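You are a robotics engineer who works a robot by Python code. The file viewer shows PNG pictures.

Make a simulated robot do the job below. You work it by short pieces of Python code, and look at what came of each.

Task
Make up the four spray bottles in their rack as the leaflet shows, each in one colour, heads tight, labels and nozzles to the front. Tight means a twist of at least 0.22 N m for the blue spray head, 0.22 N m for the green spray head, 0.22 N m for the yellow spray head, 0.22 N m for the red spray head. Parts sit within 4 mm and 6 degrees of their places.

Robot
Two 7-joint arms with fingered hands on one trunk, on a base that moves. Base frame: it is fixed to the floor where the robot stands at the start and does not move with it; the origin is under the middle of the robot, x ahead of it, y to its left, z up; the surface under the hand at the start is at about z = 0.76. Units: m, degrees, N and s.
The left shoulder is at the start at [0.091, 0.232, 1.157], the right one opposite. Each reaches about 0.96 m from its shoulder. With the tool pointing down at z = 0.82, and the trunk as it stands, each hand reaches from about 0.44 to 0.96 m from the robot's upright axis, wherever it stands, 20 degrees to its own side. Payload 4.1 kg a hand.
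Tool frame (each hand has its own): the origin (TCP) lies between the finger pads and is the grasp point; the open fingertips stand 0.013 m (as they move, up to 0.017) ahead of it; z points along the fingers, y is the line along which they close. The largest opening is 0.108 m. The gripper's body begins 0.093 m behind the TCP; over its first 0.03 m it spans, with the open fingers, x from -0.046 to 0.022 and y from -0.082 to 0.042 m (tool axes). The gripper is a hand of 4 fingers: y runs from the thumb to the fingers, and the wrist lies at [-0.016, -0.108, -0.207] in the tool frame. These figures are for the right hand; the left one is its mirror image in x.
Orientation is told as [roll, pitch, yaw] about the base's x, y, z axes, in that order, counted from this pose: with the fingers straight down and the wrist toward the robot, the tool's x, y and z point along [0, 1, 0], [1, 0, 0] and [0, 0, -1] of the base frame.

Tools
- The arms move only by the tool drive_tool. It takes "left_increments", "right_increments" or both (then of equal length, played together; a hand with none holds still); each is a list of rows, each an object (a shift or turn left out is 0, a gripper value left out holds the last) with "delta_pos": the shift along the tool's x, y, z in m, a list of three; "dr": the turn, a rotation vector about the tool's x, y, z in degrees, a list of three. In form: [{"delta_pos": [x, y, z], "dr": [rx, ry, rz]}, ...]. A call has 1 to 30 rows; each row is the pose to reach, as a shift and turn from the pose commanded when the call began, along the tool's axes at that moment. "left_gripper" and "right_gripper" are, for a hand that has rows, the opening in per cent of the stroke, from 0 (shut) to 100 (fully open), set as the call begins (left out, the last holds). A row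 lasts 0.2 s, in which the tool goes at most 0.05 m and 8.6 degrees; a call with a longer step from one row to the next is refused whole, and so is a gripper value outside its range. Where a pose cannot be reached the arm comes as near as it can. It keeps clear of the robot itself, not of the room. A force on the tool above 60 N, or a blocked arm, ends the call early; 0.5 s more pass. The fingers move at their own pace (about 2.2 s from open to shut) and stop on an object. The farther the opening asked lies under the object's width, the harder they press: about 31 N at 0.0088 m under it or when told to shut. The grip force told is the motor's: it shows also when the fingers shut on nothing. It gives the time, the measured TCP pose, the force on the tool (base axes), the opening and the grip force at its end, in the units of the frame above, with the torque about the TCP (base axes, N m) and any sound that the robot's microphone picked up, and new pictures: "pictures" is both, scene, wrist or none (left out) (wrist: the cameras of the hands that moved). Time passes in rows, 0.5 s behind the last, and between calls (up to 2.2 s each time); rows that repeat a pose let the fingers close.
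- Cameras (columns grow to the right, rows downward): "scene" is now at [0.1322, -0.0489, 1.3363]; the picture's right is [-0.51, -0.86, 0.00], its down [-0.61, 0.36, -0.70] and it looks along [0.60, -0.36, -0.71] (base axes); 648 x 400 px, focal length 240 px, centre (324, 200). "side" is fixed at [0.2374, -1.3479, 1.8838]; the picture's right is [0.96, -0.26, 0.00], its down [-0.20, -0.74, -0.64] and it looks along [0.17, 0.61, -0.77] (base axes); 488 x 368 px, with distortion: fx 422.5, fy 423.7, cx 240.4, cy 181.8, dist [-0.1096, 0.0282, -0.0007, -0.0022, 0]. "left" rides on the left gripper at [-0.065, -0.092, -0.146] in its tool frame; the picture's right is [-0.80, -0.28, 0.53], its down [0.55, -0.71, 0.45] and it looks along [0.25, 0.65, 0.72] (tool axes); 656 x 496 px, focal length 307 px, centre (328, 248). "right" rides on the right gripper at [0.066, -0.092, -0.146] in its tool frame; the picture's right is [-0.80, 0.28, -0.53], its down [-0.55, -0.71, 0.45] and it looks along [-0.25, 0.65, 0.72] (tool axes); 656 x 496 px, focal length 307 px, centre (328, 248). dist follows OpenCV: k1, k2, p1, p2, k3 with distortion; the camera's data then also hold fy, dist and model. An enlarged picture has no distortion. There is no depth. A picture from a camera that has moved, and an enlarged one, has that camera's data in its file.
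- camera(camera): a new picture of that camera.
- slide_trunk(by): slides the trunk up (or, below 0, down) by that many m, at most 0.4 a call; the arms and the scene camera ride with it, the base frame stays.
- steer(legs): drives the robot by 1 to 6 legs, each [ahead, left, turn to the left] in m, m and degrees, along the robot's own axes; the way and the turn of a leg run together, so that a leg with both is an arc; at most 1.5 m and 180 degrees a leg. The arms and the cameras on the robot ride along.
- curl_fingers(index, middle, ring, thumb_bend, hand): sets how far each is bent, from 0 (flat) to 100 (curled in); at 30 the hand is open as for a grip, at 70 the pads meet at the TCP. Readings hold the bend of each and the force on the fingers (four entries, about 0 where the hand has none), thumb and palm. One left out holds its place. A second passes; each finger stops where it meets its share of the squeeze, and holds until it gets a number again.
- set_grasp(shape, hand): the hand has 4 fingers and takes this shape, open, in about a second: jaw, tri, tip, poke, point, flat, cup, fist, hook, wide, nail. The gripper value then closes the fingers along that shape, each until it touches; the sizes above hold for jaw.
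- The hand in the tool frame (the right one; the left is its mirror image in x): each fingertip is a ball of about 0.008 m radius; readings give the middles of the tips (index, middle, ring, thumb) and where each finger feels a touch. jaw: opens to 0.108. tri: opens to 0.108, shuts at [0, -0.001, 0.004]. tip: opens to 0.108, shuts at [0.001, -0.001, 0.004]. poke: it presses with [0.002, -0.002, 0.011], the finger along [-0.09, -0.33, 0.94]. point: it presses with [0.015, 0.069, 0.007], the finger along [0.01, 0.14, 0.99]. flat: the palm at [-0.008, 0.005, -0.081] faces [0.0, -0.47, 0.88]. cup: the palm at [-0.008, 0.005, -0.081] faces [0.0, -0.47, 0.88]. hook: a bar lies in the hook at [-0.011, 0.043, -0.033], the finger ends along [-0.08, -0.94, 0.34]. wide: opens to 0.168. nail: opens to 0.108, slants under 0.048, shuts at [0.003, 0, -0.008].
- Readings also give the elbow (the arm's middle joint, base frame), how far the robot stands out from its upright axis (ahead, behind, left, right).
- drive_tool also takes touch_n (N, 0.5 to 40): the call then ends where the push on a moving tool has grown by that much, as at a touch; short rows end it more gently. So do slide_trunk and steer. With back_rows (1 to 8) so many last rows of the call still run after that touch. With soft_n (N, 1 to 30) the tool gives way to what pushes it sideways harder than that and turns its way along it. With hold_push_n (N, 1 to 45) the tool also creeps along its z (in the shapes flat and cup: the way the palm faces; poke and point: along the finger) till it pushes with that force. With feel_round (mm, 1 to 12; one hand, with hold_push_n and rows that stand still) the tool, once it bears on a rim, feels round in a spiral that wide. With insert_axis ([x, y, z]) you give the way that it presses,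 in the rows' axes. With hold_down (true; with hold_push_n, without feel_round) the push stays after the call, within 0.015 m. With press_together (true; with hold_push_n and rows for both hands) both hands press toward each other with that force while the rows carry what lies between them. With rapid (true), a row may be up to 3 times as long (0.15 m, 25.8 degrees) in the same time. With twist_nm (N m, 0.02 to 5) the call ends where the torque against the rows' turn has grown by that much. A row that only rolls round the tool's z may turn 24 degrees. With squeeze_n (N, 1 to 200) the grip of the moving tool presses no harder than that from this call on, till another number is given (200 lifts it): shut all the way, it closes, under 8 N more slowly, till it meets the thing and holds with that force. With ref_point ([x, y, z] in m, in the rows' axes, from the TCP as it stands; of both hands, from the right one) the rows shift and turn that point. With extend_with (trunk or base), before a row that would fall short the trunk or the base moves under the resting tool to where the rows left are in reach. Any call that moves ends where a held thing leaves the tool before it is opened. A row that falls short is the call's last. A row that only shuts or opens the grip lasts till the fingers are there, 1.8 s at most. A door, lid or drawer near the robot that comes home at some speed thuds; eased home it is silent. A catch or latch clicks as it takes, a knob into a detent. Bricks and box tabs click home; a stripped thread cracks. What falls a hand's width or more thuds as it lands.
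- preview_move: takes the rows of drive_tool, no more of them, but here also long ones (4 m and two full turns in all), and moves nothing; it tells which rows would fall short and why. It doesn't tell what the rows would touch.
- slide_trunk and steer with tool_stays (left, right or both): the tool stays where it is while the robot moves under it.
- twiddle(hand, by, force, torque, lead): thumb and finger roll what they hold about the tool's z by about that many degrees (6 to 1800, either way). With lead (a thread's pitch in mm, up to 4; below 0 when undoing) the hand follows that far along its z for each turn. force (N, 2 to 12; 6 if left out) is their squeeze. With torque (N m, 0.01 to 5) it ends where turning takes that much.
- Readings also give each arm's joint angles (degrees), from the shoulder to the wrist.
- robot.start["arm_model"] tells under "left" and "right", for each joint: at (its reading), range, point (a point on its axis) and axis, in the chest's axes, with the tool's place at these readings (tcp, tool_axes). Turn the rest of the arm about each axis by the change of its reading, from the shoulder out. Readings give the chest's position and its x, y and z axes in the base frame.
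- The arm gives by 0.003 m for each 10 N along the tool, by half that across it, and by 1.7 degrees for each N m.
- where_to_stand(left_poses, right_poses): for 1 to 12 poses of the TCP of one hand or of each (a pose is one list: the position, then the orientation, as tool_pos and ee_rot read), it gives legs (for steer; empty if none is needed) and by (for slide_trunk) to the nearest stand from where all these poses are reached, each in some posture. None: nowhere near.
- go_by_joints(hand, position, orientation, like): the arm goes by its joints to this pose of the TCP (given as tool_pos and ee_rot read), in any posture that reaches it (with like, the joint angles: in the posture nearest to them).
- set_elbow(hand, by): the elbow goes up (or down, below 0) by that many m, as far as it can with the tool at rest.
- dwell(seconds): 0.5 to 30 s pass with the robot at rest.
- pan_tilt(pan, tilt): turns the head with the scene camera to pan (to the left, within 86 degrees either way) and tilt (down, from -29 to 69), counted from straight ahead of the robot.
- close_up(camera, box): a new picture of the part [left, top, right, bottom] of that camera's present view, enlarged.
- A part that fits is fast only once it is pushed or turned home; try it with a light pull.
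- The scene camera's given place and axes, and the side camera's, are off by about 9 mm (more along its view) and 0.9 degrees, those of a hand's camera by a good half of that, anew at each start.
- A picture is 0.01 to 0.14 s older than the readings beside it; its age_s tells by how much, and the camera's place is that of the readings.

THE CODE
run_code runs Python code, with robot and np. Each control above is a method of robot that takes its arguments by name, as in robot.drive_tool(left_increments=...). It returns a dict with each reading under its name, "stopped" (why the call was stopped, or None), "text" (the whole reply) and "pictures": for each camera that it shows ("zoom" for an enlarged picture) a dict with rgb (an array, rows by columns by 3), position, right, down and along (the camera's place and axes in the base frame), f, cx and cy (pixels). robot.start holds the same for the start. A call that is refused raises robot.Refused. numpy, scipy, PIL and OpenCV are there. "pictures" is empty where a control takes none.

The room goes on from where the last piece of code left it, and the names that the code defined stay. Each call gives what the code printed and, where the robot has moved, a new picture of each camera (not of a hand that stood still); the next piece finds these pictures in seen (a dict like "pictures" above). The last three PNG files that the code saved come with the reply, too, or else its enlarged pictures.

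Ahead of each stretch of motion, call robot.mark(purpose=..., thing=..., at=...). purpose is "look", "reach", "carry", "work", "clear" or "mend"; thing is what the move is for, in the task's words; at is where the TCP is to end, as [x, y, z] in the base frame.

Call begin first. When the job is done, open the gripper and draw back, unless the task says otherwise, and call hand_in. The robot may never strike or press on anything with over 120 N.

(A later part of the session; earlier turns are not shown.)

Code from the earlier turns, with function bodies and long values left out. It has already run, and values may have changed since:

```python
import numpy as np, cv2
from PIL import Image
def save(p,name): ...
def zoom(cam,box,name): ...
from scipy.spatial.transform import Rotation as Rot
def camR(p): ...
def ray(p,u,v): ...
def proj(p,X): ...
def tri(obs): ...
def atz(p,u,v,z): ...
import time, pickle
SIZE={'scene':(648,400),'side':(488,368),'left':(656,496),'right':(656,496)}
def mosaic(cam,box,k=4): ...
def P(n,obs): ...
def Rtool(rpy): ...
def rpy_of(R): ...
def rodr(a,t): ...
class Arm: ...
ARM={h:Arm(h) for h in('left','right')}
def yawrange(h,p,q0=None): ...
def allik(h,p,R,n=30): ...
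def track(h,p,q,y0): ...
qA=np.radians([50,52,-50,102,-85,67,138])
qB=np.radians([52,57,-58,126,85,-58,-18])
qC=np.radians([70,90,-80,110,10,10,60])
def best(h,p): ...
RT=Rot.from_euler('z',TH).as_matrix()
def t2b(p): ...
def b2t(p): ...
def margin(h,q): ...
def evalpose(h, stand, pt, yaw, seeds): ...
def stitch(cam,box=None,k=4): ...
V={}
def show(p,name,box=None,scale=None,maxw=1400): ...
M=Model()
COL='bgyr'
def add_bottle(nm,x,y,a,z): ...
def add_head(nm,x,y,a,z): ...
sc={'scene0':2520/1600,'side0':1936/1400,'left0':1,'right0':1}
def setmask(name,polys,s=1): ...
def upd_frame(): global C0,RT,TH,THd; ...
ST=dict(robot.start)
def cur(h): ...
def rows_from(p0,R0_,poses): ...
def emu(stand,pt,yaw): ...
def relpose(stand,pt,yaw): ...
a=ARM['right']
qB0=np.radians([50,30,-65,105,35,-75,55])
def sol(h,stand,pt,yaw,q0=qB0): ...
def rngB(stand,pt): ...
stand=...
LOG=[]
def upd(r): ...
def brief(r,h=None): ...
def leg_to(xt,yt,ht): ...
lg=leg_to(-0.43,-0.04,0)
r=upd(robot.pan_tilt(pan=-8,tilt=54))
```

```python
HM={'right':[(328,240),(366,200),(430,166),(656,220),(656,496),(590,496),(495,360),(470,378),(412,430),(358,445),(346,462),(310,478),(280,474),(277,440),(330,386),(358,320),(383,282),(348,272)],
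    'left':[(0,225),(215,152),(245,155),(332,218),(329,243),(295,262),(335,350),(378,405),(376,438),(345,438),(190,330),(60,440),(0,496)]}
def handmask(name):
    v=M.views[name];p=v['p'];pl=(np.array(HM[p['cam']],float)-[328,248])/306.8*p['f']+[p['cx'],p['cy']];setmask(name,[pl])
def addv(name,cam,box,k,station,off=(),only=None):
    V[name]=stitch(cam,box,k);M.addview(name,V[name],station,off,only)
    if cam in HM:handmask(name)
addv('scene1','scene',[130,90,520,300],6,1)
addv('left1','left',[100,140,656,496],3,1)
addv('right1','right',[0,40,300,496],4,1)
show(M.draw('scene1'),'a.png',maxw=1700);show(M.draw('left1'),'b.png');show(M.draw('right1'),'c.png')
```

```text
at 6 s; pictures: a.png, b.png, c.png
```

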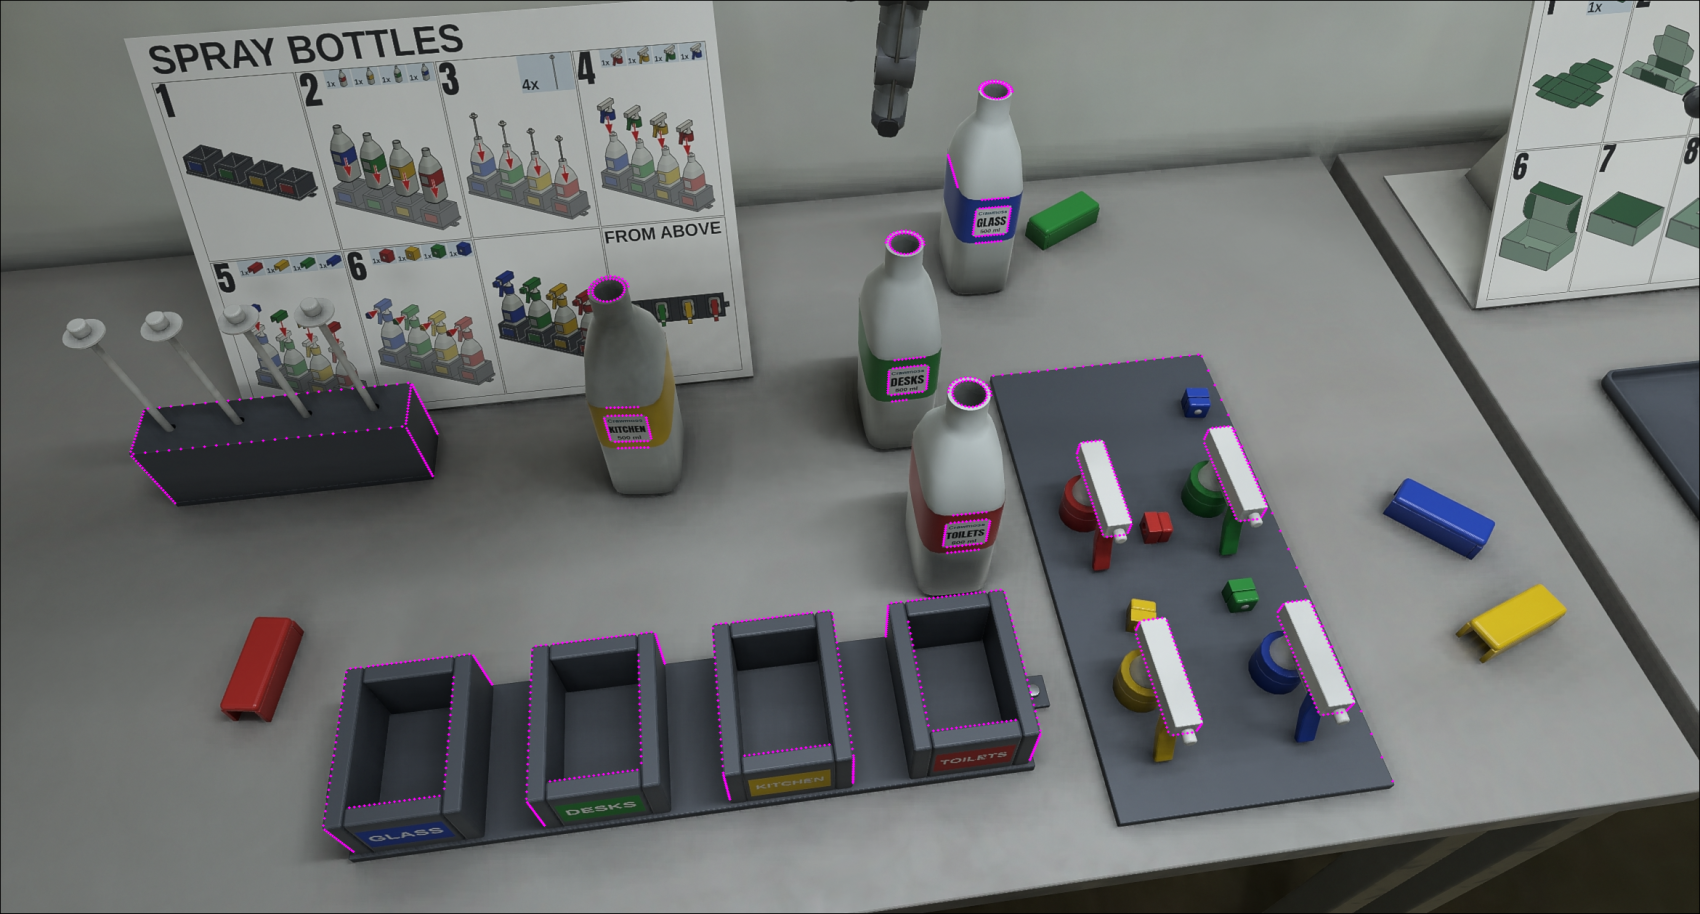

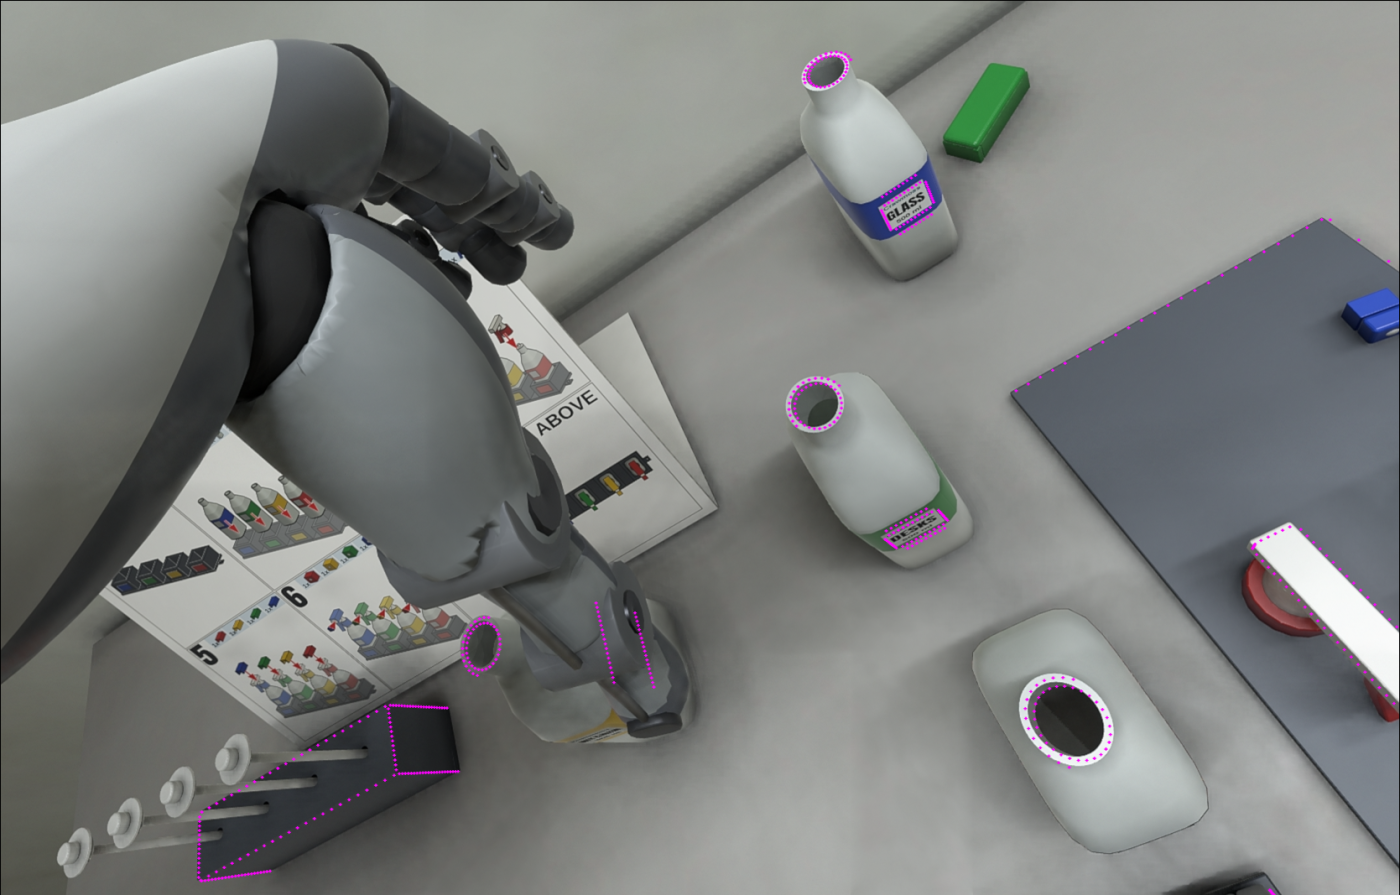

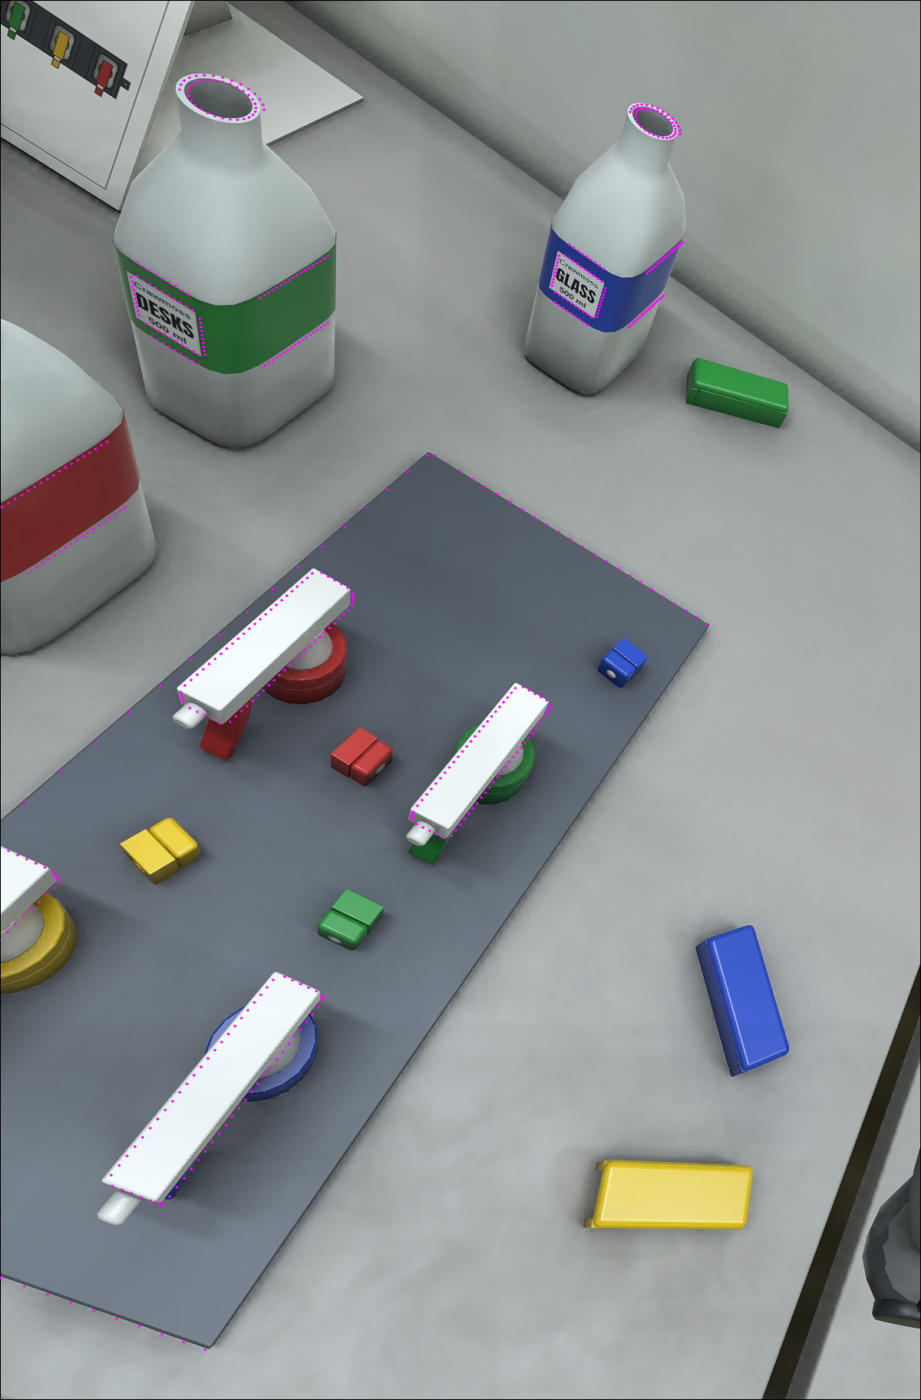

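```python
def refine(new,rads=(3,2.5,2,1.5,1.0,1.0),allv=False):
    for i,rad in enumerate(rads):
        for k in (M.views if allv and i==len(rads)-1 else new):M.measure(k,rad)
        M.solve(2,i==len(rads)-1)
refine(['scene1','left1','right1'],allv=True)
M.rep('zT','R_','T_','H_','B','D','scene_','side_','left_','right_','st1')
M.rep('scene1','left1','right1','scene0','left0','right0')
```

```text
scene0 n=968 med=0.20px; side0 n=854 med=0.17px; left0 n=127 med=0.26px; right0 n=424 med=0.22px; scene1 n=954 med=0.18px; left1 n=350 med=0.14px; right1 n=383 med=0.14px; left0(pt) n=18 med=0.87px; scene0(pt) n=90 med=1.63px; right0(pt) n=50 med=1.10px; side0(pt) n=58 med=0.78px
zT=758.61(2.58), R_x=408.47(1.52), R_y=-280.10(1.60), R_a=-12.60(0.16), R_pitch=120.38(0.29), R_hl=53.05(0.14), R_hw=40.83(0.11), R_t=11.37(0.11), R_z=818.09(2.43), R_zf=766.94(2.85), R_bev=1.47(0.24), T_x=421.60(2.03), T_y=-658.09(1.87), T_a=-12.61(0.17), T_hl=195.42(0.48), T_hw=95.10(0.29), T_z=763.53(2.50), T_bev=0.10(0.45), H_x=738.31(1.92), H_y=-45.64(2.17), H_a=-12.65(0.17), H_hl=21.98(0.08), H_hw=100.16(0.26), H_z=825.91(2.43), B_zM=187.96(0.89), B_rO=13.51(0.06), B_rI=10.85(0.04), B_hl=40.70(0.14), B_hw=28.51(0.12), B_lw=15.15(0.07), B_lz0=72.14(0.81), B_lz1=102.75(0.83), B_bz0=64.15(0.81), B_bz1=111.98(0.83), Bb_x=770.52(2.31), Bb_y=-653.32(2.37), Bb_a=-12.63(0.25), Bg_x=628.85(1.93), Bg_y=-515.86(2.00), Bg_a=-12.26(0.23), By_x=655.78(1.76), By_y=-308.97(1.95), By_a=-18.51(0.22), Br_x=486.82(1.78), Br_y=-501.34(1.79), Br_a=-13.36(0.25), D_back=19.62(3.34), D_front=55.04(3.34), D_hw=8.89(0.07), D_z1=68.56(0.40), D_z0=52.95(0.39), Db_x=309.09(3.74), Db_y=-679.24(1.95), Db_a=-12.59(0.25), D_bev=0.31(0.22), Dg_x=455.92(3.78), Dg_y=-712.08(2.09), Dg_a=-12.63(0.24), Dy_x=331.03(3.65), Dy_y=-581.46(1.86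), Dy_a=-12.65(0.28), Dr_x=477.76(3.70), Dr_y=-614.26(2.01), Dr_a=-12.62(0.23), scene_t0=2.07(1.60), scene_t1=-7.89(1.90), scene_t2=5.65(2.14), scene_w0=-0.50(0.06), scene_w1=0.01(0.12), scene_w2=-0.50(0.14), side_t0=2.36(3.56), side_t1=5.00(2.47), side_t2=-1.92(3.52), side_w0=0.23(0.03), side_w1=0.41(0.11), side_w2=-0.04(0.13), left_t0=-0.30(2.18), left_t1=3.86(1.76), left_t2=-8.74(1.82), left_w0=-0.06(0.11), left_w1=0.15(0.11), left_w2=0.39(0.13), right_t0=0.48(1.60), right_t1=-1.66(1.99), right_t2=6.01(2.03), right_w0=0.05(0.11), right_w1=-0.34(0.10), right_w2=0.23(0.13), st1_0=-0.02(0.83), st1_1=-0.47(0.75), st1_2=-0.02(0.06)
scene0_t0=0.04(0.29), scene0_t1=0.03(0.28), scene0_t2=-0.05(0.27), scene0_w0=0.00(0.06), scene0_w1=0.01(0.06), scene0_w2=-0.01(0.06), left0_t0=-0.09(0.28), left0_t1=-0.20(0.28), left0_t2=0.03(0.27), left0_w0=0.01(0.07), left0_w1=0.01(0.07), left0_w2=-0.01(0.06), right0_t0=-0.11(0.28), right0_t1=0.09(0.28), right0_t2=-0.06(0.27), right0_w0=0.01(0.06), right0_w1=-0.03(0.06), right0_w2=-0.02(0.06), scene1_t0=-0.04(0.29), scene1_t1=-0.05(0.28), scene1_t2=0.05(0.27), scene1_w0=-0.01(0.06), scene1_w1=-0.01(0.06), scene1_w2=-0.00(0.06), left1_t0=0.09(0.28), left1_t1=0.22(0.28), left1_t2=-0.08(0.27), left1_w0=-0.02(0.07), left1_w1=-0.00(0.07), left1_w2=0.03(0.06), right1_t0=0.11(0.28), right1_t1=-0.10(0.28), right1_t2=0.09(0.27), right1_w0=-0.00(0.06), right1_w1=0.02(0.06), right1_w2=0.03(0.06)
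at 6 s; pictures: none, as the robot has not moved
```

```python
upd_frame()
def Ry(yaw,roll=0,pitch=0): return RT@Rtool([roll,pitch,yaw])
def cmd_from_preview(h):
    """commanded pose, recovered from the fingertip places that preview_move reports"""
    tips=np.array(ST[h+'_fingertips']);A=[];B=[];g=np.random.default_rng(1)
    for k in range(8):
        d=g.normal(size=3);d*=0.9/np.linalg.norm(d)
        if k%2:d=-dprev+g.normal(size=3)*0.01
        dprev=d
        r=robot.preview_move(**{h+'_increments':[dict(delta_pos=[float(x) for x in d])]})
        A+=list(tips+d);B+=list(np.array(r[h+' fingertips at the last pose, as now bent (base frame)']))
    A=np.array(A);B=np.array(B);a,b=A.mean(0),B.mean(0);R=Rot.align_vectors(B-b,A-a)[0].as_matrix()
    return b-R@a,R
t0=time.time()
for h in('left','right'):
    pc,Rc=cmd_from_preview(h);print(h,pc,rpy_of(Rc),ST[h+'_tool_pos'],ST[h+'_ee_rot'],time.time()-t0)
from scipy.interpolate import CubicSpline
def spline_rows(p0,R0_,wps,vmax=0.045,wmax=8.0,blend=0.04,ease=2.5,nmin=1,n=None):
    """wps: list of (p,R); corners are rounded; gentle start and end"""
    P_=[np.array(p0)]+[np.array(w[0],float) for w in wps];Rs=[R0_]+[w[1] for w in wps]
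    dense=[]
    def interp(i,u):
        return P_[i]*(1-u)+P_[i+1]*u, Rot.from_rotvec(Rot.from_matrix(Rs[i+1]@Rs[i].T).as_rotvec()*u).as_matrix()@Rs[i]
    L=[max(np.linalg.norm(P_[i+1]-P_[i]),1e-6) for i in range(len(wps))]
    bl=np.broadcast_to(blend,(len(wps),))
    for i in range(len(wps)):
        u0=min(0.5,bl[i-1]/L[i]) if i>0 else 0;u1=1-min(0.5,bl[i]/L[i]) if i<len(wps)-1 else 1
        for u in np.linspace(u0,u1,40):dense.append(interp(i,u))
        if i<len(wps)-1:
            un=min(0.5,bl[i]/L[i+1])
            for s in np.linspace(0,1,22)[1:-1]:
                pa,Ra=interp(i,u1+(1-u1)*s);pb,Rb=interp(i+1,un*s)
                dense.append((pa*(1-s)+pb*s,Rot.from_rotvec(Rot.from_matrix(Rb@Ra.T).as_rotvec()*s).as_matrix()@Ra))
    DP=np.array([d[0] for d in dense]);DR=Rot.from_matrix(np.array([d[1] for d in dense]))
    ds=np.maximum(np.linalg.norm(np.diff(DP,axis=0),axis=1)/vmax,np.degrees((DR[1:]*DR[:-1].inv()).magnitude())/wmax)
    s=np.r_[0,np.cumsum(ds+1e-9)];N=n or max(nmin,int(np.ceil(s[-1]+ease*min(1,s[-1]))))
    e=max(1e-6,min(N/2,N-s[-1],ease*1.5));tt=np.linspace(0,N,2001);v=np.clip(np.minimum(tt,N-tt)/e,0,1);cs=np.r_[0,np.cumsum((v[1:]+v[:-1])/2)];cs*=s[-1]/cs[-1]
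    sk=np.interp(np.arange(1,N+1),tt,cs);sk[-1]=s[-1]
    from scipy.spatial.transform import Slerp
    return list(zip(np.array([np.interp(sk,s,DP[:,j]) for j in range(3)]).T,Slerp(s,DR)(np.clip(sk,0,s[-1])).as_matrix()))
CMD={h:cmd_from_preview(h) for h in('left','right')}
def plan(h,wps,hold=0,**kw):
    ps=spline_rows(*CMD[h],wps,**kw);ps+= [ps[-1]]*hold;return ps
def pv(h,ps):
    r=robot.preview_move(**{h+'_increments':rows_from(*CMD[h],ps)});t=r['text'].split('\n')[0];print(len(ps),'rows:',t);return 'short' not in t
ps=plan('left',[(t2b([0.24,0.33,1.10]),Ry(0))]);pv('left',ps)
```

```text
left [ 0.5809 -0.472   1.1432] [  0.0936   0.0392 -13.012 ] [0.5813, -0.4724, 1.1414] [0.1, 0.0, -13.0] 5.189729452133179
right [ 0.3217 -0.8082  1.1577] [  0.1271   0.0919 -13.0153] [0.3212, -0.809, 1.1557] [0.1, 0.1, -13.0] 9.962414503097534
14 rows: every row is in reach
at 6 s; pictures: scene, side
```

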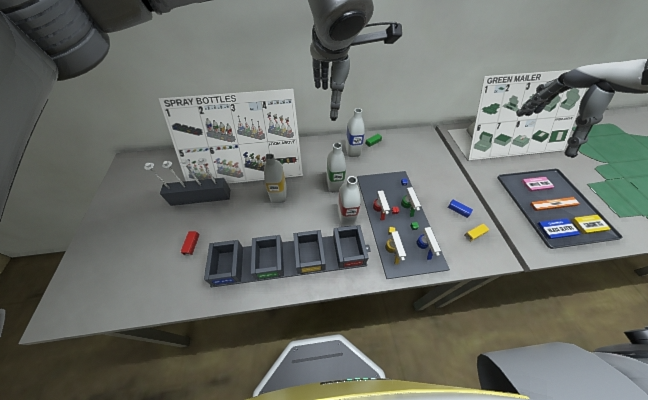

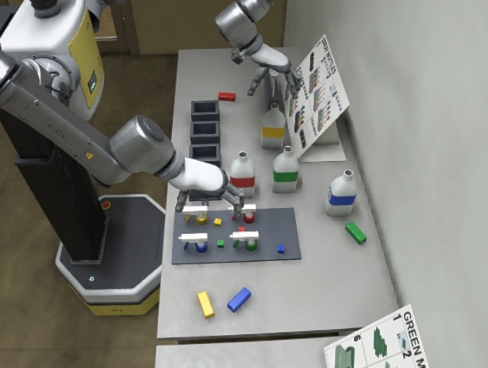

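```python
def crop(p,X,half,scale,name=None,marks=()):
    u,v=proj(p,np.array(X,float));z=(np.array(X)-p['position'])@p['along'];s=scale*z/p['f']*1000  # scale px per mm
    n=int(2*half*1000*scale);Mx=np.array([[s,0,n/2-s*(u-0.5)-0.5],[0,s,n/2-s*(v-0.5)-0.5]])
    im=cv2.warpAffine(np.asarray(p['rgb']),Mx,(n,n),flags=cv2.INTER_CUBIC)
    q=dict(p);q.update(rgb=im,f=p['f']*s,cx=(p['cx']-u)*s+n/2,cy=(p['cy']-v)*s+n/2)
    for m in marks:
        for a,b in np.atleast_2d(proj(q,np.array(m))):
            if abs(a)<9e3 and abs(b)<9e3:cv2.circle(im,(int(a*16-8),int(b*16-8)),20,(255,0,255),-1,cv2.LINE_AA,4)
    if name:save(q,name)
    return q
def montage(qs,name,cols=3):
    ims=[q['rgb'] if isinstance(q,dict) else q for q in qs];h=max(i.shape[0] for i in ims);w=max(i.shape[1] for i in ims)
    rows=int(np.ceil(len(ims)/cols));o=np.zeros((rows*h,min(cols,len(ims))*w,3),np.uint8)
    for k,i in enumerate(ims):o[k//cols*h:k//cols*h+i.shape[0],k%cols*w:k%cols*w+i.shape[1]]=i
    Image.fromarray(o).save(name)
def shot(cam,X,half=0.05,st=None):
    """enlarged picture around the point X, with calibrated camera data"""
    p=M.fix(robot.camera(camera=cam)['pictures'][cam],cam,st);u,v=proj(p,np.array(X,float));z=(np.array(X)-p['position'])@p['along']
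    if cam=='side':
        x,y=(u-p['cx'])/p['f'],(v-p['cy'])/p['fy'];r2=x*x+y*y;k=1-0.1096*r2+0.0282*r2*r2;u,v=p['cx']+x*k*p['f'],p['cy']+y*k*p['fy']
    W,H=SIZE[cam];hh=max(half*p['f']/z,H/12);hw=hh*W/H
    hh=min(hh,H/2);hw=min(hw,W/2);u=np.clip(u,hw,W-hw);v=np.clip(v,hh,H-hh)
    q=robot.close_up(camera=cam,box=[int(u-hw),int(v-hh),int(u+hw),int(v+hh)])['pictures']['zoom'];q['cam']=cam
    o=M.fix(q,cam,st);o['raw']=q;return o
Xt=t2b([0.268,0.227,0.935])
qs=[crop(M.cam(k),Xt,0.025,9) for k in('left0','left1','scene1','side0')]
qs+=[crop(M.cam(k),t2b([0.268,0.377,0.935]),0.025,9) for k in('left1','scene1')]
montage(qs,'a.png')
p=shot('scene',t2b([0.36,0.1,0.93]),0.03);show(p,'b.png',scale=2)
```

```text
at 6 s; pictures: a.png, b.png
```

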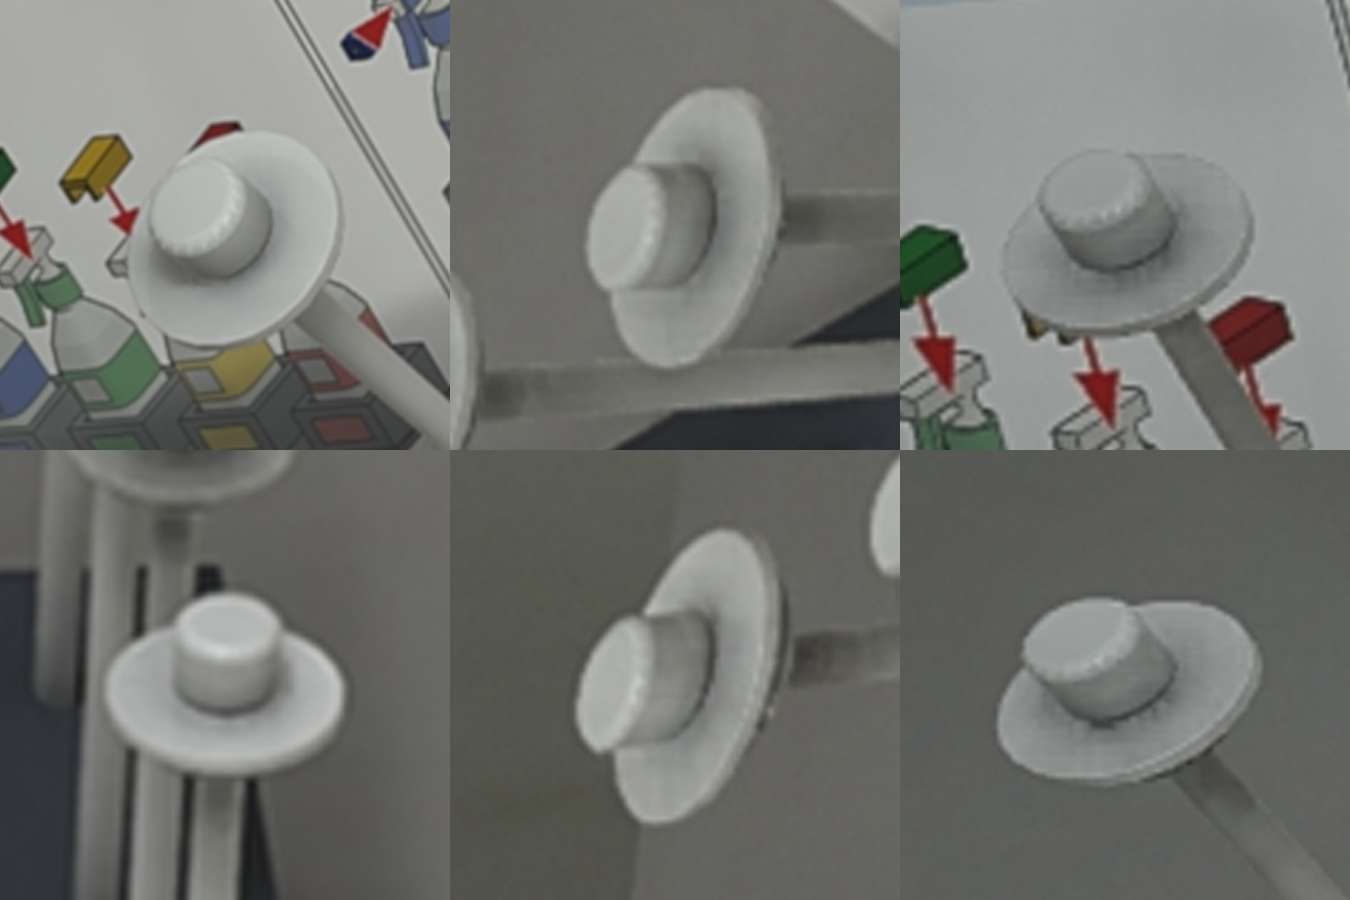

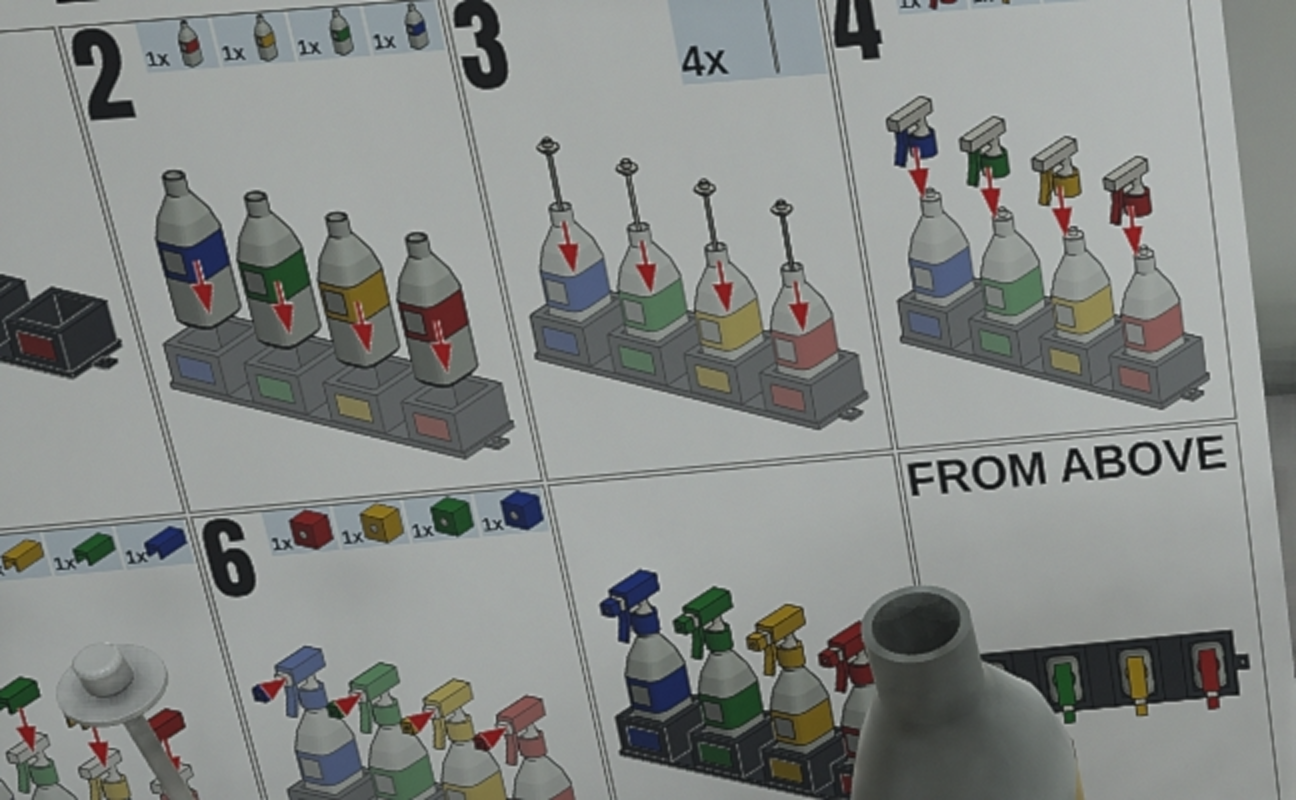

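```python
def follow(h,stand,q,path,mid=0.15):
    a=ARM[h];out=[];pp=None
    for pt,yw in path:
        pt=np.array(pt,float)
        n=1 if pp is None else int(max(np.linalg.norm(pt-pp[0])/0.03,abs(yw-pp[1])/8))+1
        for u in np.linspace(0,1,n+1)[1:]:
            x,y=(pt,yw) if pp is None else (pp[0]*(1-u)+pt*u,pp[1]*(1-u)+yw*u)
            q,e=a.ik(*relpose(stand,x,y),q,it=100 if pp is None else 30,mid=mid)
        pp=(pt,yw);print('   ',pt,yw,'ok' if e<1e-3 else 'FAIL %.3f'%e,np.degrees(q).round(0),a.fk(q,True)[2][3].round(2))
    return q
qL=np.radians(ST['left_joint angles'])
for stand in([-0.51,-0.03,0,1.29],):
  for yw in(0,25):
    print(stand,yw)
    follow('left',stand,qL,[([0.16,0.3,1.1],yw),([0.268,0.377,0.935],yw),([0.268,0.377,1.03],yw),([0,0.18,1.135],yw),([0,0.18,0.96],yw),([0,0.06,1.135],yw),([0,-0.06,1.135],yw),([0,-0.18,1.135],yw),([0,-0.18,0.96],yw)])
  print('B');s=allik('left',*relpose(stand,[0.16,0.3,1.1],-45),20);print(np.degrees(s).round(0))
```

```text
[-0.51, -0.03, 0, 1.29] 0
    [0.16 0.3  1.1 ] 0 ok [  79.   77.  -79.   94. -105.   53. -138.] [0.3  0.55 0.08]
    [0.268 0.377 0.935] 0 ok [  66.   59.  -83.   55.  -90.   34. -168.] [ 0.37  0.5  -0.03]
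    [0.268 0.377 1.03 ] 0 ok [  73.   65.  -80.   60.  -90.   42. -166.] [0.36 0.51 0.02]
    [0.    0.18  1.135] 0 ok [  93.   78.  -82.  128. -112.   70. -103.] [0.3  0.53 0.13]
    [0.   0.18 0.96] 0 ok [  73.   67.  -86.  126. -139.   67.  -91.] [0.34 0.52 0.02]
    [0.    0.06  1.135] 0 ok [ 100.   56.  -84.  124. -113.   78.  -87.] [0.4  0.42 0.15]
    [ 0.    -0.06   1.135] 0 ok [ 110.   37.  -90.  112. -108.   77.  -77.] [0.43 0.29 0.18]
    [ 0.    -0.18   1.135] 0 ok [ 117.   20.  -92.   94. -102.   74.  -77.] [0.43 0.17 0.19]
    [ 0.   -0.18  0.96] 0 ok [ 105.    8. -104.   91. -117.   68.  -64.] [0.45 0.12 0.09]
[-0.51, -0.03, 0, 1.29] 25
    [0.16 0.3  1.1 ] 25 ok [  84.   72.  -81.   96. -115.   70. -106.] [0.33 0.52 0.09]
    [0.268 0.377 0.935] 25 ok [  74.   57.  -90.   59. -111.   44. -122.] [ 0.39  0.47 -0.  ]
    [0.268 0.377 1.03 ] 25 ok [  81.   62.  -91.   64. -106.   51. -125.] [0.38 0.49 0.05]
    [0.    0.18  1.135] 25 ok [ 102.   69.  -90.  127. -111.   85.  -74.] [0.34 0.49 0.16]
    [0.   0.18 0.96] 25 ok [  86.   57. -101.  124. -133.   80.  -59.] [0.4  0.46 0.06]
    [0.    0.06  1.135] 25 ok [ 112.   48.  -97.  119. -104.   84.  -61.] [0.41 0.36 0.2 ]
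    [ 0.    -0.06   1.135] 25 ok [118.  29. -99. 105. -97.  82. -57.] [0.42 0.23 0.22]
    [ 0.    -0.18   1.135] 25 ok [122.  13. -98.  85. -90.  82. -60.] [0.41 0.11 0.2 ]
    [ 0.   -0.18  0.96] 25 ok [ 108.    1. -107.   81. -103.   76.  -50.] [0.43 0.08 0.09]
B
[[  82.   77.  -95.   82.  -51.   41.  139.]
 [  98.   -5.  116.  102.  121.  103.   58.]
 [  42.   35.   14.   80. -126.  103.  141.]
 [ 116.    9.  144.  102.  104.   78.   48.]
 [  70.   78.  -69.  103.   98.  -48.   -6.]
 [  76.   77.  -84.   81.  -58.   46.  143.]
 [ 108.    3.  125.   79.  -70.  -89. -106.]
 [ 111.   71. -143.   90.   -5.   26.  107.]
 [ 116.   12.  143.   78.  -84.  -75. -109.]
 [ 116.   12.  143.   78.  -84.  -75. -109.]
 [  88.   -7.  103.  100.  131.  112.   65.]]
at 6 s; pictures: none, as the robot has not moved
```

```python
def go(h,ps,grip=None,show_=True,**kw):
    assert len(ps)<=30,len(ps)
    a={h+'_increments':rows_from(*CMD[h],ps)}
    if grip is not None:a[h+'_gripper']=grip
    r=upd(robot.drive_tool(**a,**kw))
    e=np.array(r[h+'_tool_pos'])-ps[-1][0];er=np.degrees(Rot.from_matrix(Rtool(r[h+'_ee_rot'])@ps[-1][1].T).as_rotvec())
    if r['stopped'] or any(k in kw for k in('hold_push_n','soft_n','extend_with')) or np.linalg.norm(e)>0.006:CMD[h]=cmd_from_preview(h)
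    else:CMD[h]=(np.array(ps[-1][0]),ps[-1][1])
    if show_:brief(r,h);print(' err mm',(RT.T@e*1000).round(1),'deg',(RT.T@er).round(2))
    return r
def mark(pu,th,at):robot.mark(purpose=pu,thing=th,at=[float(x) for x in at])
tgt=t2b([0.24,0.36,1.10]);ps=plan('left',[(tgt,Ry(15))])
if pv('left',ps):
    mark('reach','tubes',tgt);r=go('left',ps)
def mystand():
    c=b2t(ST['chest position']);return [c[0],c[1],ST['robot x, y, heading'][2]-THd,c[2]]
stand=mystand();print(stand)
a=ARM['right'];q0=np.radians(ST['right_joint angles'])
for pt,yw in(([0.41,-0.28,1.04],15),):
    q1,e=a.ik(*relpose(stand,pt,yw),np.radians([60,35,-55,60,55,-50,20]),it=100,mid=0.15);print(e,np.degrees(q1).round(0))
    for u in np.linspace(0,1,9):
        p_,R_,Pj,_=a.fk(q0*(1-u)+q1*u,True);o=np.array([stand[0],stand[1],stand[3]]);print(p_+o,Pj[3]+o,Pj[5]+o,R_[:,2])
```

```text
14 rows: every row is in reach
t=9.0 stopped=None
 left T=[0.239  0.3596 1.0983] rpy'=[-0.2  0.  14.9] F=[-0.5, 0.2, 0.2] Tq=[0.01, -0.03, 0.02] w=0.1074 g=0.0 q=[  78.   83.  -75.   93. -107.   60. -130.]
 left joints allow a turn about the tool's z of: [20.0, -170.0]
 err mm [-1.  -0.4 -1.7] deg [-0.19 -0.05 -0.1 ]
[np.float64(-0.42696892379947304), np.float64(-0.04166090533261317), np.float64(-0.2973475641057952), np.float64(1.2607)]
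2.809623552097122e-06 [ 66.  42. -52.  71.  59. -63.  25.]
[ 0.0307 -0.5284  1.1608] [-0.3476 -0.5052  1.5718] [-0.0782 -0.5445  1.3674] [ 0.0032 -0.0004 -1.    ]
[ 0.0897 -0.5847  1.1781] [-0.3629 -0.5694  1.5131] [-0.0601 -0.5905  1.3579] [ 0.2094 -0.0273 -0.9775]
[ 0.1419 -0.6304  1.1774] [-0.3547 -0.6178  1.4429] [-0.0309 -0.6243  1.3352] [ 0.3374 -0.0521 -0.9399]
[ 0.1941 -0.6545  1.1574] [-0.3228 -0.6463  1.3698] [ 0.0124 -0.6397  1.3044] [ 0.3914 -0.0631 -0.918 ]
[ 0.25   -0.6472  1.1238] [-0.2703 -0.6519  1.3025] [ 0.0696 -0.6311  1.2723] [ 0.3844 -0.0511 -0.9218]
[ 0.3079 -0.6025  1.0866] [-0.2035 -0.6332  1.2482] [ 0.1366 -0.5948  1.246 ] [ 0.3289 -0.0186 -0.9442]
[ 0.3608 -0.5206  1.0563] [-0.1308 -0.5906  1.2117] [ 0.2057 -0.5294  1.2315] [ 0.2361  0.018  -0.9716]
[ 0.3984 -0.4078  1.0401] [-0.0615 -0.5262  1.1951] [ 0.2673 -0.4363  1.2319] [ 0.1196  0.0326 -0.9923]
[ 0.4112 -0.2757  1.04  ] [-0.0048 -0.444   1.1973] [ 0.3112 -0.3199  1.247 ] [ 0.  0. -1.]
at 9 s; pictures: scene, left, side
```

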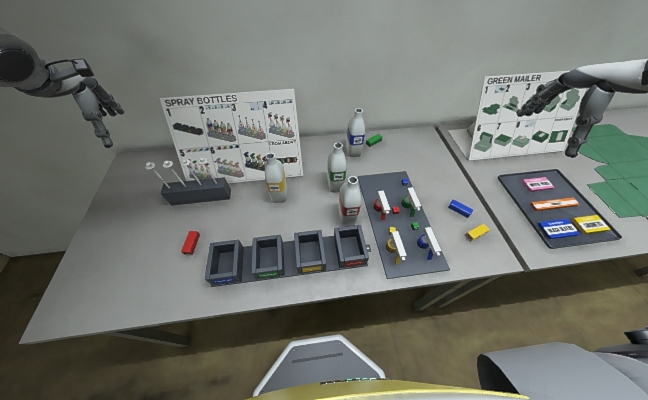

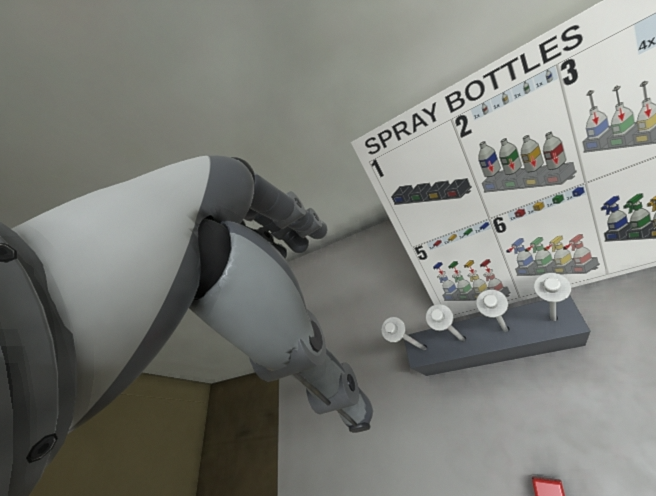

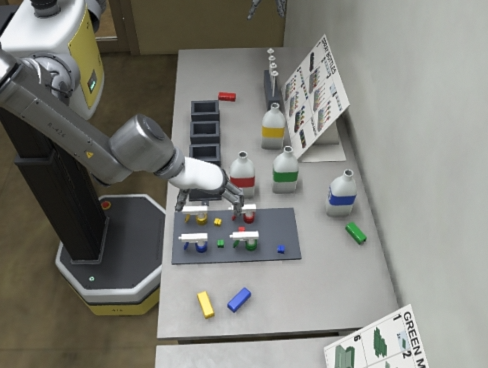

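```python
addv('left2','left',[340,220,656,400],4,1)
tgt=t2b([0.425,-0.284,1.02])
q1,e=ARM['right'].ik(*relpose(stand,b2t(tgt),15),np.radians([60,35,-55,60,55,-50,20]),it=100,mid=0.15);print(np.degrees(q1).round(0))
mark('reach','blue bottle',tgt)
r=upd(robot.go_by_joints(hand='right',position=[float(x) for x in tgt],orientation=[0,0,float(15+THd)],like=[float(x) for x in np.degrees(q1)]));brief(r,'right')
r=upd(robot.set_grasp(shape='tri',hand='right'));print(r['text'])
CMD['right']=cmd_from_preview('right');print(b2t(CMD['right'][0]),rpy_of(RT.T@CMD['right'][1]))
```

```text
[ 67.  39. -52.  65.  60. -60.  21.]
t=13.5 stopped=None
 right T=[ 0.424  -0.2832  1.0199] rpy'=[ 0.  -0.2 15.2] F=[0.1, -0.1, -0.5] Tq=[-0.01, 0.03, 0.02] w=0.1078 g=0.0 q=[ 66.  40. -51.  68.  58. -62.  22.]
t: 14.4
left_tool_pos: [0.721, 0.0208, 1.0962]
left_ee_rot: [-0.1, 0.0, 2.3]
left_wrist_force: [0.6, -1.0, -0.3]
left_torque: [-0.01, 0.01, 0.0]
left_width: 0.1074
left_gripper_force: 0.0
left_shape: jaw
left_bend: [30.0, 30.0, 30.0, 30.0]
left_finger forces: [0.1, 0.1, 0.1, 0.1, 0.0, 0.1]
left_fingertips: [[-0.009, 0.0605, 0.0045], [0.0102, 0.0621, 0.0043], [0.0275, 0.0613, 0.0002], [0.0082, -0.0615, 0.0019]]
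left_joint angles: [79.6, 83.7, -76.7, 93.5, -106.2, 59.8, -129.8]
left_elbow: [0.369, 0.2624, 1.3514]
right_tool_pos: [0.7606, -0.6493, 1.02]
right_ee_rot: [0.0, -0.2, 2.6]
right_wrist_force: [-0.2, 1.3, 0.0]
right_torque: [0.01, -0.01, 0.01]
right_width: 0.1053
right_gripper_force: 0.1
right_shape: tri
right_bend: [30.0, 30.0, 92.0, 31.0]
right_finger forces: [0.0, 0.0, 0.0, 0.0, 0.0, 0.0]
right_fingertips: [[0.0097, 0.0612, 0.0043], [-0.0107, 0.0623, 0.0035], [-0.0272, -0.0075, -0.0547], [-0.0063, -0.0616, 0.0022]]
right_joint angles: [66.1, 40.1, -50.7, 67.8, 58.4, -61.7, 22.3]
right_elbow: [0.3057, -0.7106, 1.186]
trunk travel left (down, up): [-0.768, 0.172]
robot x, y, heading: [-0.0223, -0.2295, -12.9]
stands out: [0.94, 0.289, 0.643, 0.475]
chest position: [-0.0143, -0.2283, 1.2601]
chest axes: [[0.9745, -0.2242, -0.0048], [0.2242, 0.9745, -0.0008], [0.0049, -0.0003, 1.0]]
head pan, tilt: [-7.9, 53.9]
[ 0.425  -0.2838  1.02  ] [ 0.0088 -0.0001 14.9977]
at 14 s; pictures: scene, right, side, 194_zoom.png, 195_zoom.png, 196_zoom.png
```

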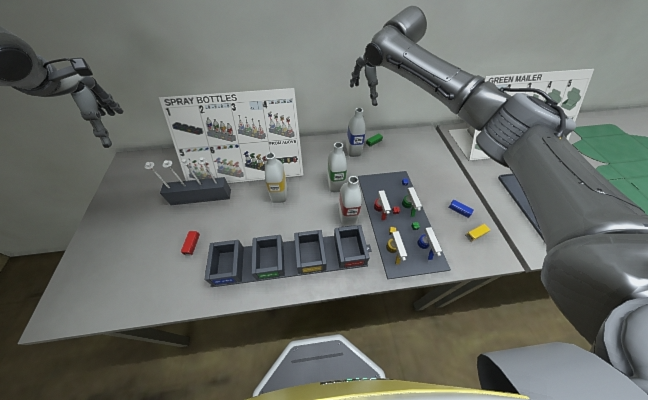

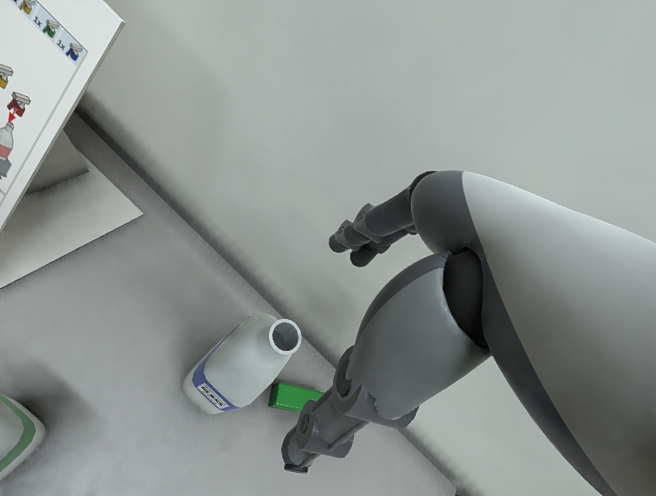

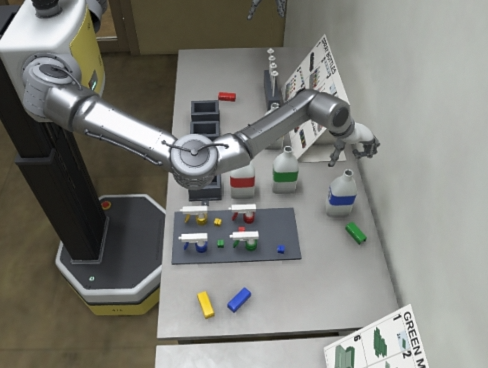

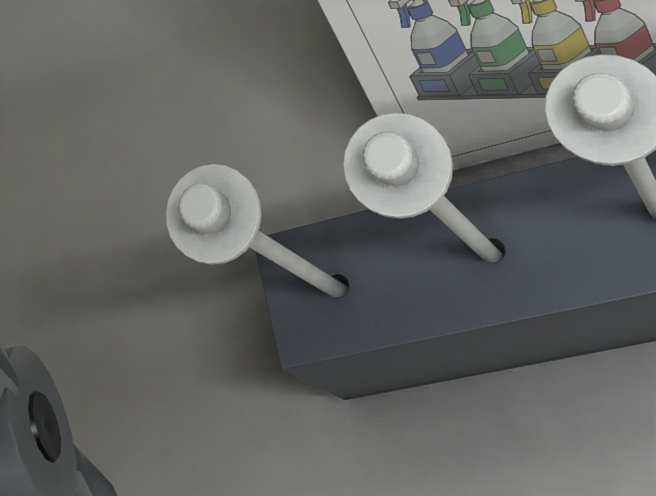

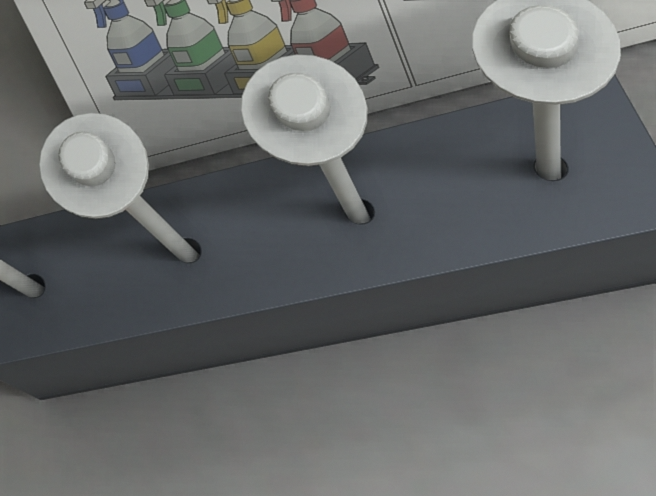

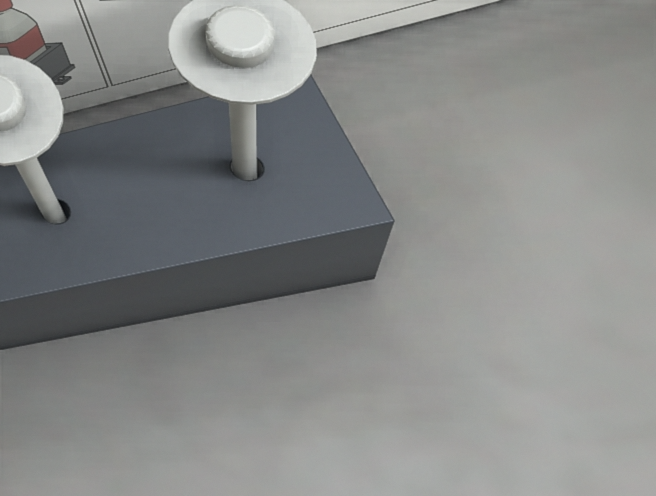

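```python
addv('right2','right',[0,290,340,496],5,1)
refine(['left2','right2']);upd_frame()
M.rep('zT','R_','Bb','scene_','side_','left_','right_','st1')
print('wall',b2t(atz(M.cam('side0'),1030*sc['side0'],1050*sc['side0'],0.76)),b2t(atz(M.cam('scene1'),800*2340/1700,205*2340/1700,0.76)))
def tipsW(h):
    p_,R_=cur(h);return p_+np.array(ST[h+'_fingertips'])@R_.T
def ballmarks(p,X,r=0.008):
    out=[]
    for x in np.atleast_2d(X):
        d=x-p['position'];d/=np.linalg.norm(d);e1=np.cross(d,[0,0,1]);e1/=np.linalg.norm(e1);e2=np.cross(d,e1)
        out+=[x+r*(np.cos(a)*e1+np.sin(a)*e2) for a in np.linspace(0,2*np.pi,20,endpoint=False)]
    return [out]
T_=tipsW('right');qs=[]
for X in(T_[3],T_[0]):
    for cam in('scene','side','right'):
        p=shot(cam,X,0.03,1);qs.append(crop(p,X,0.025,9,marks=ballmarks(p,T_[[0,1,3]])))
montage(qs,'a.png');show(M.draw('right2'),'b.png')
```

```text
scene0 n=968 med=0.21px; side0 n=854 med=0.17px; left0 n=127 med=0.36px; right0 n=424 med=0.23px; scene1 n=954 med=0.19px; left1 n=350 med=0.14px; right1 n=383 med=0.14px; left2 n=77 med=0.24px; right2 n=72 med=0.36px; left0(pt) n=18 med=0.79px; scene0(pt) n=90 med=1.63px; right0(pt) n=50 med=1.10px; side0(pt) n=58 med=0.77px
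zT=759.80(2.42), R_x=408.84(1.48), R_y=-279.93(1.50), R_a=-12.58(0.10), R_pitch=120.15(0.16), R_hl=52.96(0.09), R_hw=40.76(0.08), R_t=11.34(0.11), R_z=819.09(2.29), R_zf=768.01(2.71), R_bev=1.48(0.24), Bb_x=770.37(2.00), Bb_y=-652.32(1.92), Bb_a=-12.53(0.19), scene_t0=2.14(1.44), scene_t1=-8.46(1.72), scene_t2=6.30(1.90), scene_w0=-0.50(0.06), scene_w1=0.00(0.08), scene_w2=-0.51(0.09), side_t0=2.89(2.74), side_t1=3.83(2.36), side_t2=0.23(2.35), side_w0=0.23(0.03), side_w1=0.40(0.07), side_w2=-0.05(0.08), left_t0=-0.45(2.02), left_t1=3.78(1.52), left_t2=-8.66(1.78), left_w0=-0.05(0.09), left_w1=0.12(0.08), left_w2=0.41(0.08), right_t0=0.33(1.52), right_t1=-2.33(1.95), right_t2=5.99(1.95), right_w0=0.05(0.08), right_w1=-0.36(0.08), right_w2=0.23(0.08), st1_0=0.13(0.43), st1_1=0.17(0.42), st1_2=-0.02(0.05)
wall [ 0.5515 -0.4798  0.76  ] [ 0.5403 -0.1323  0.76  ]
at 14 s; pictures: a.png, b.png
```

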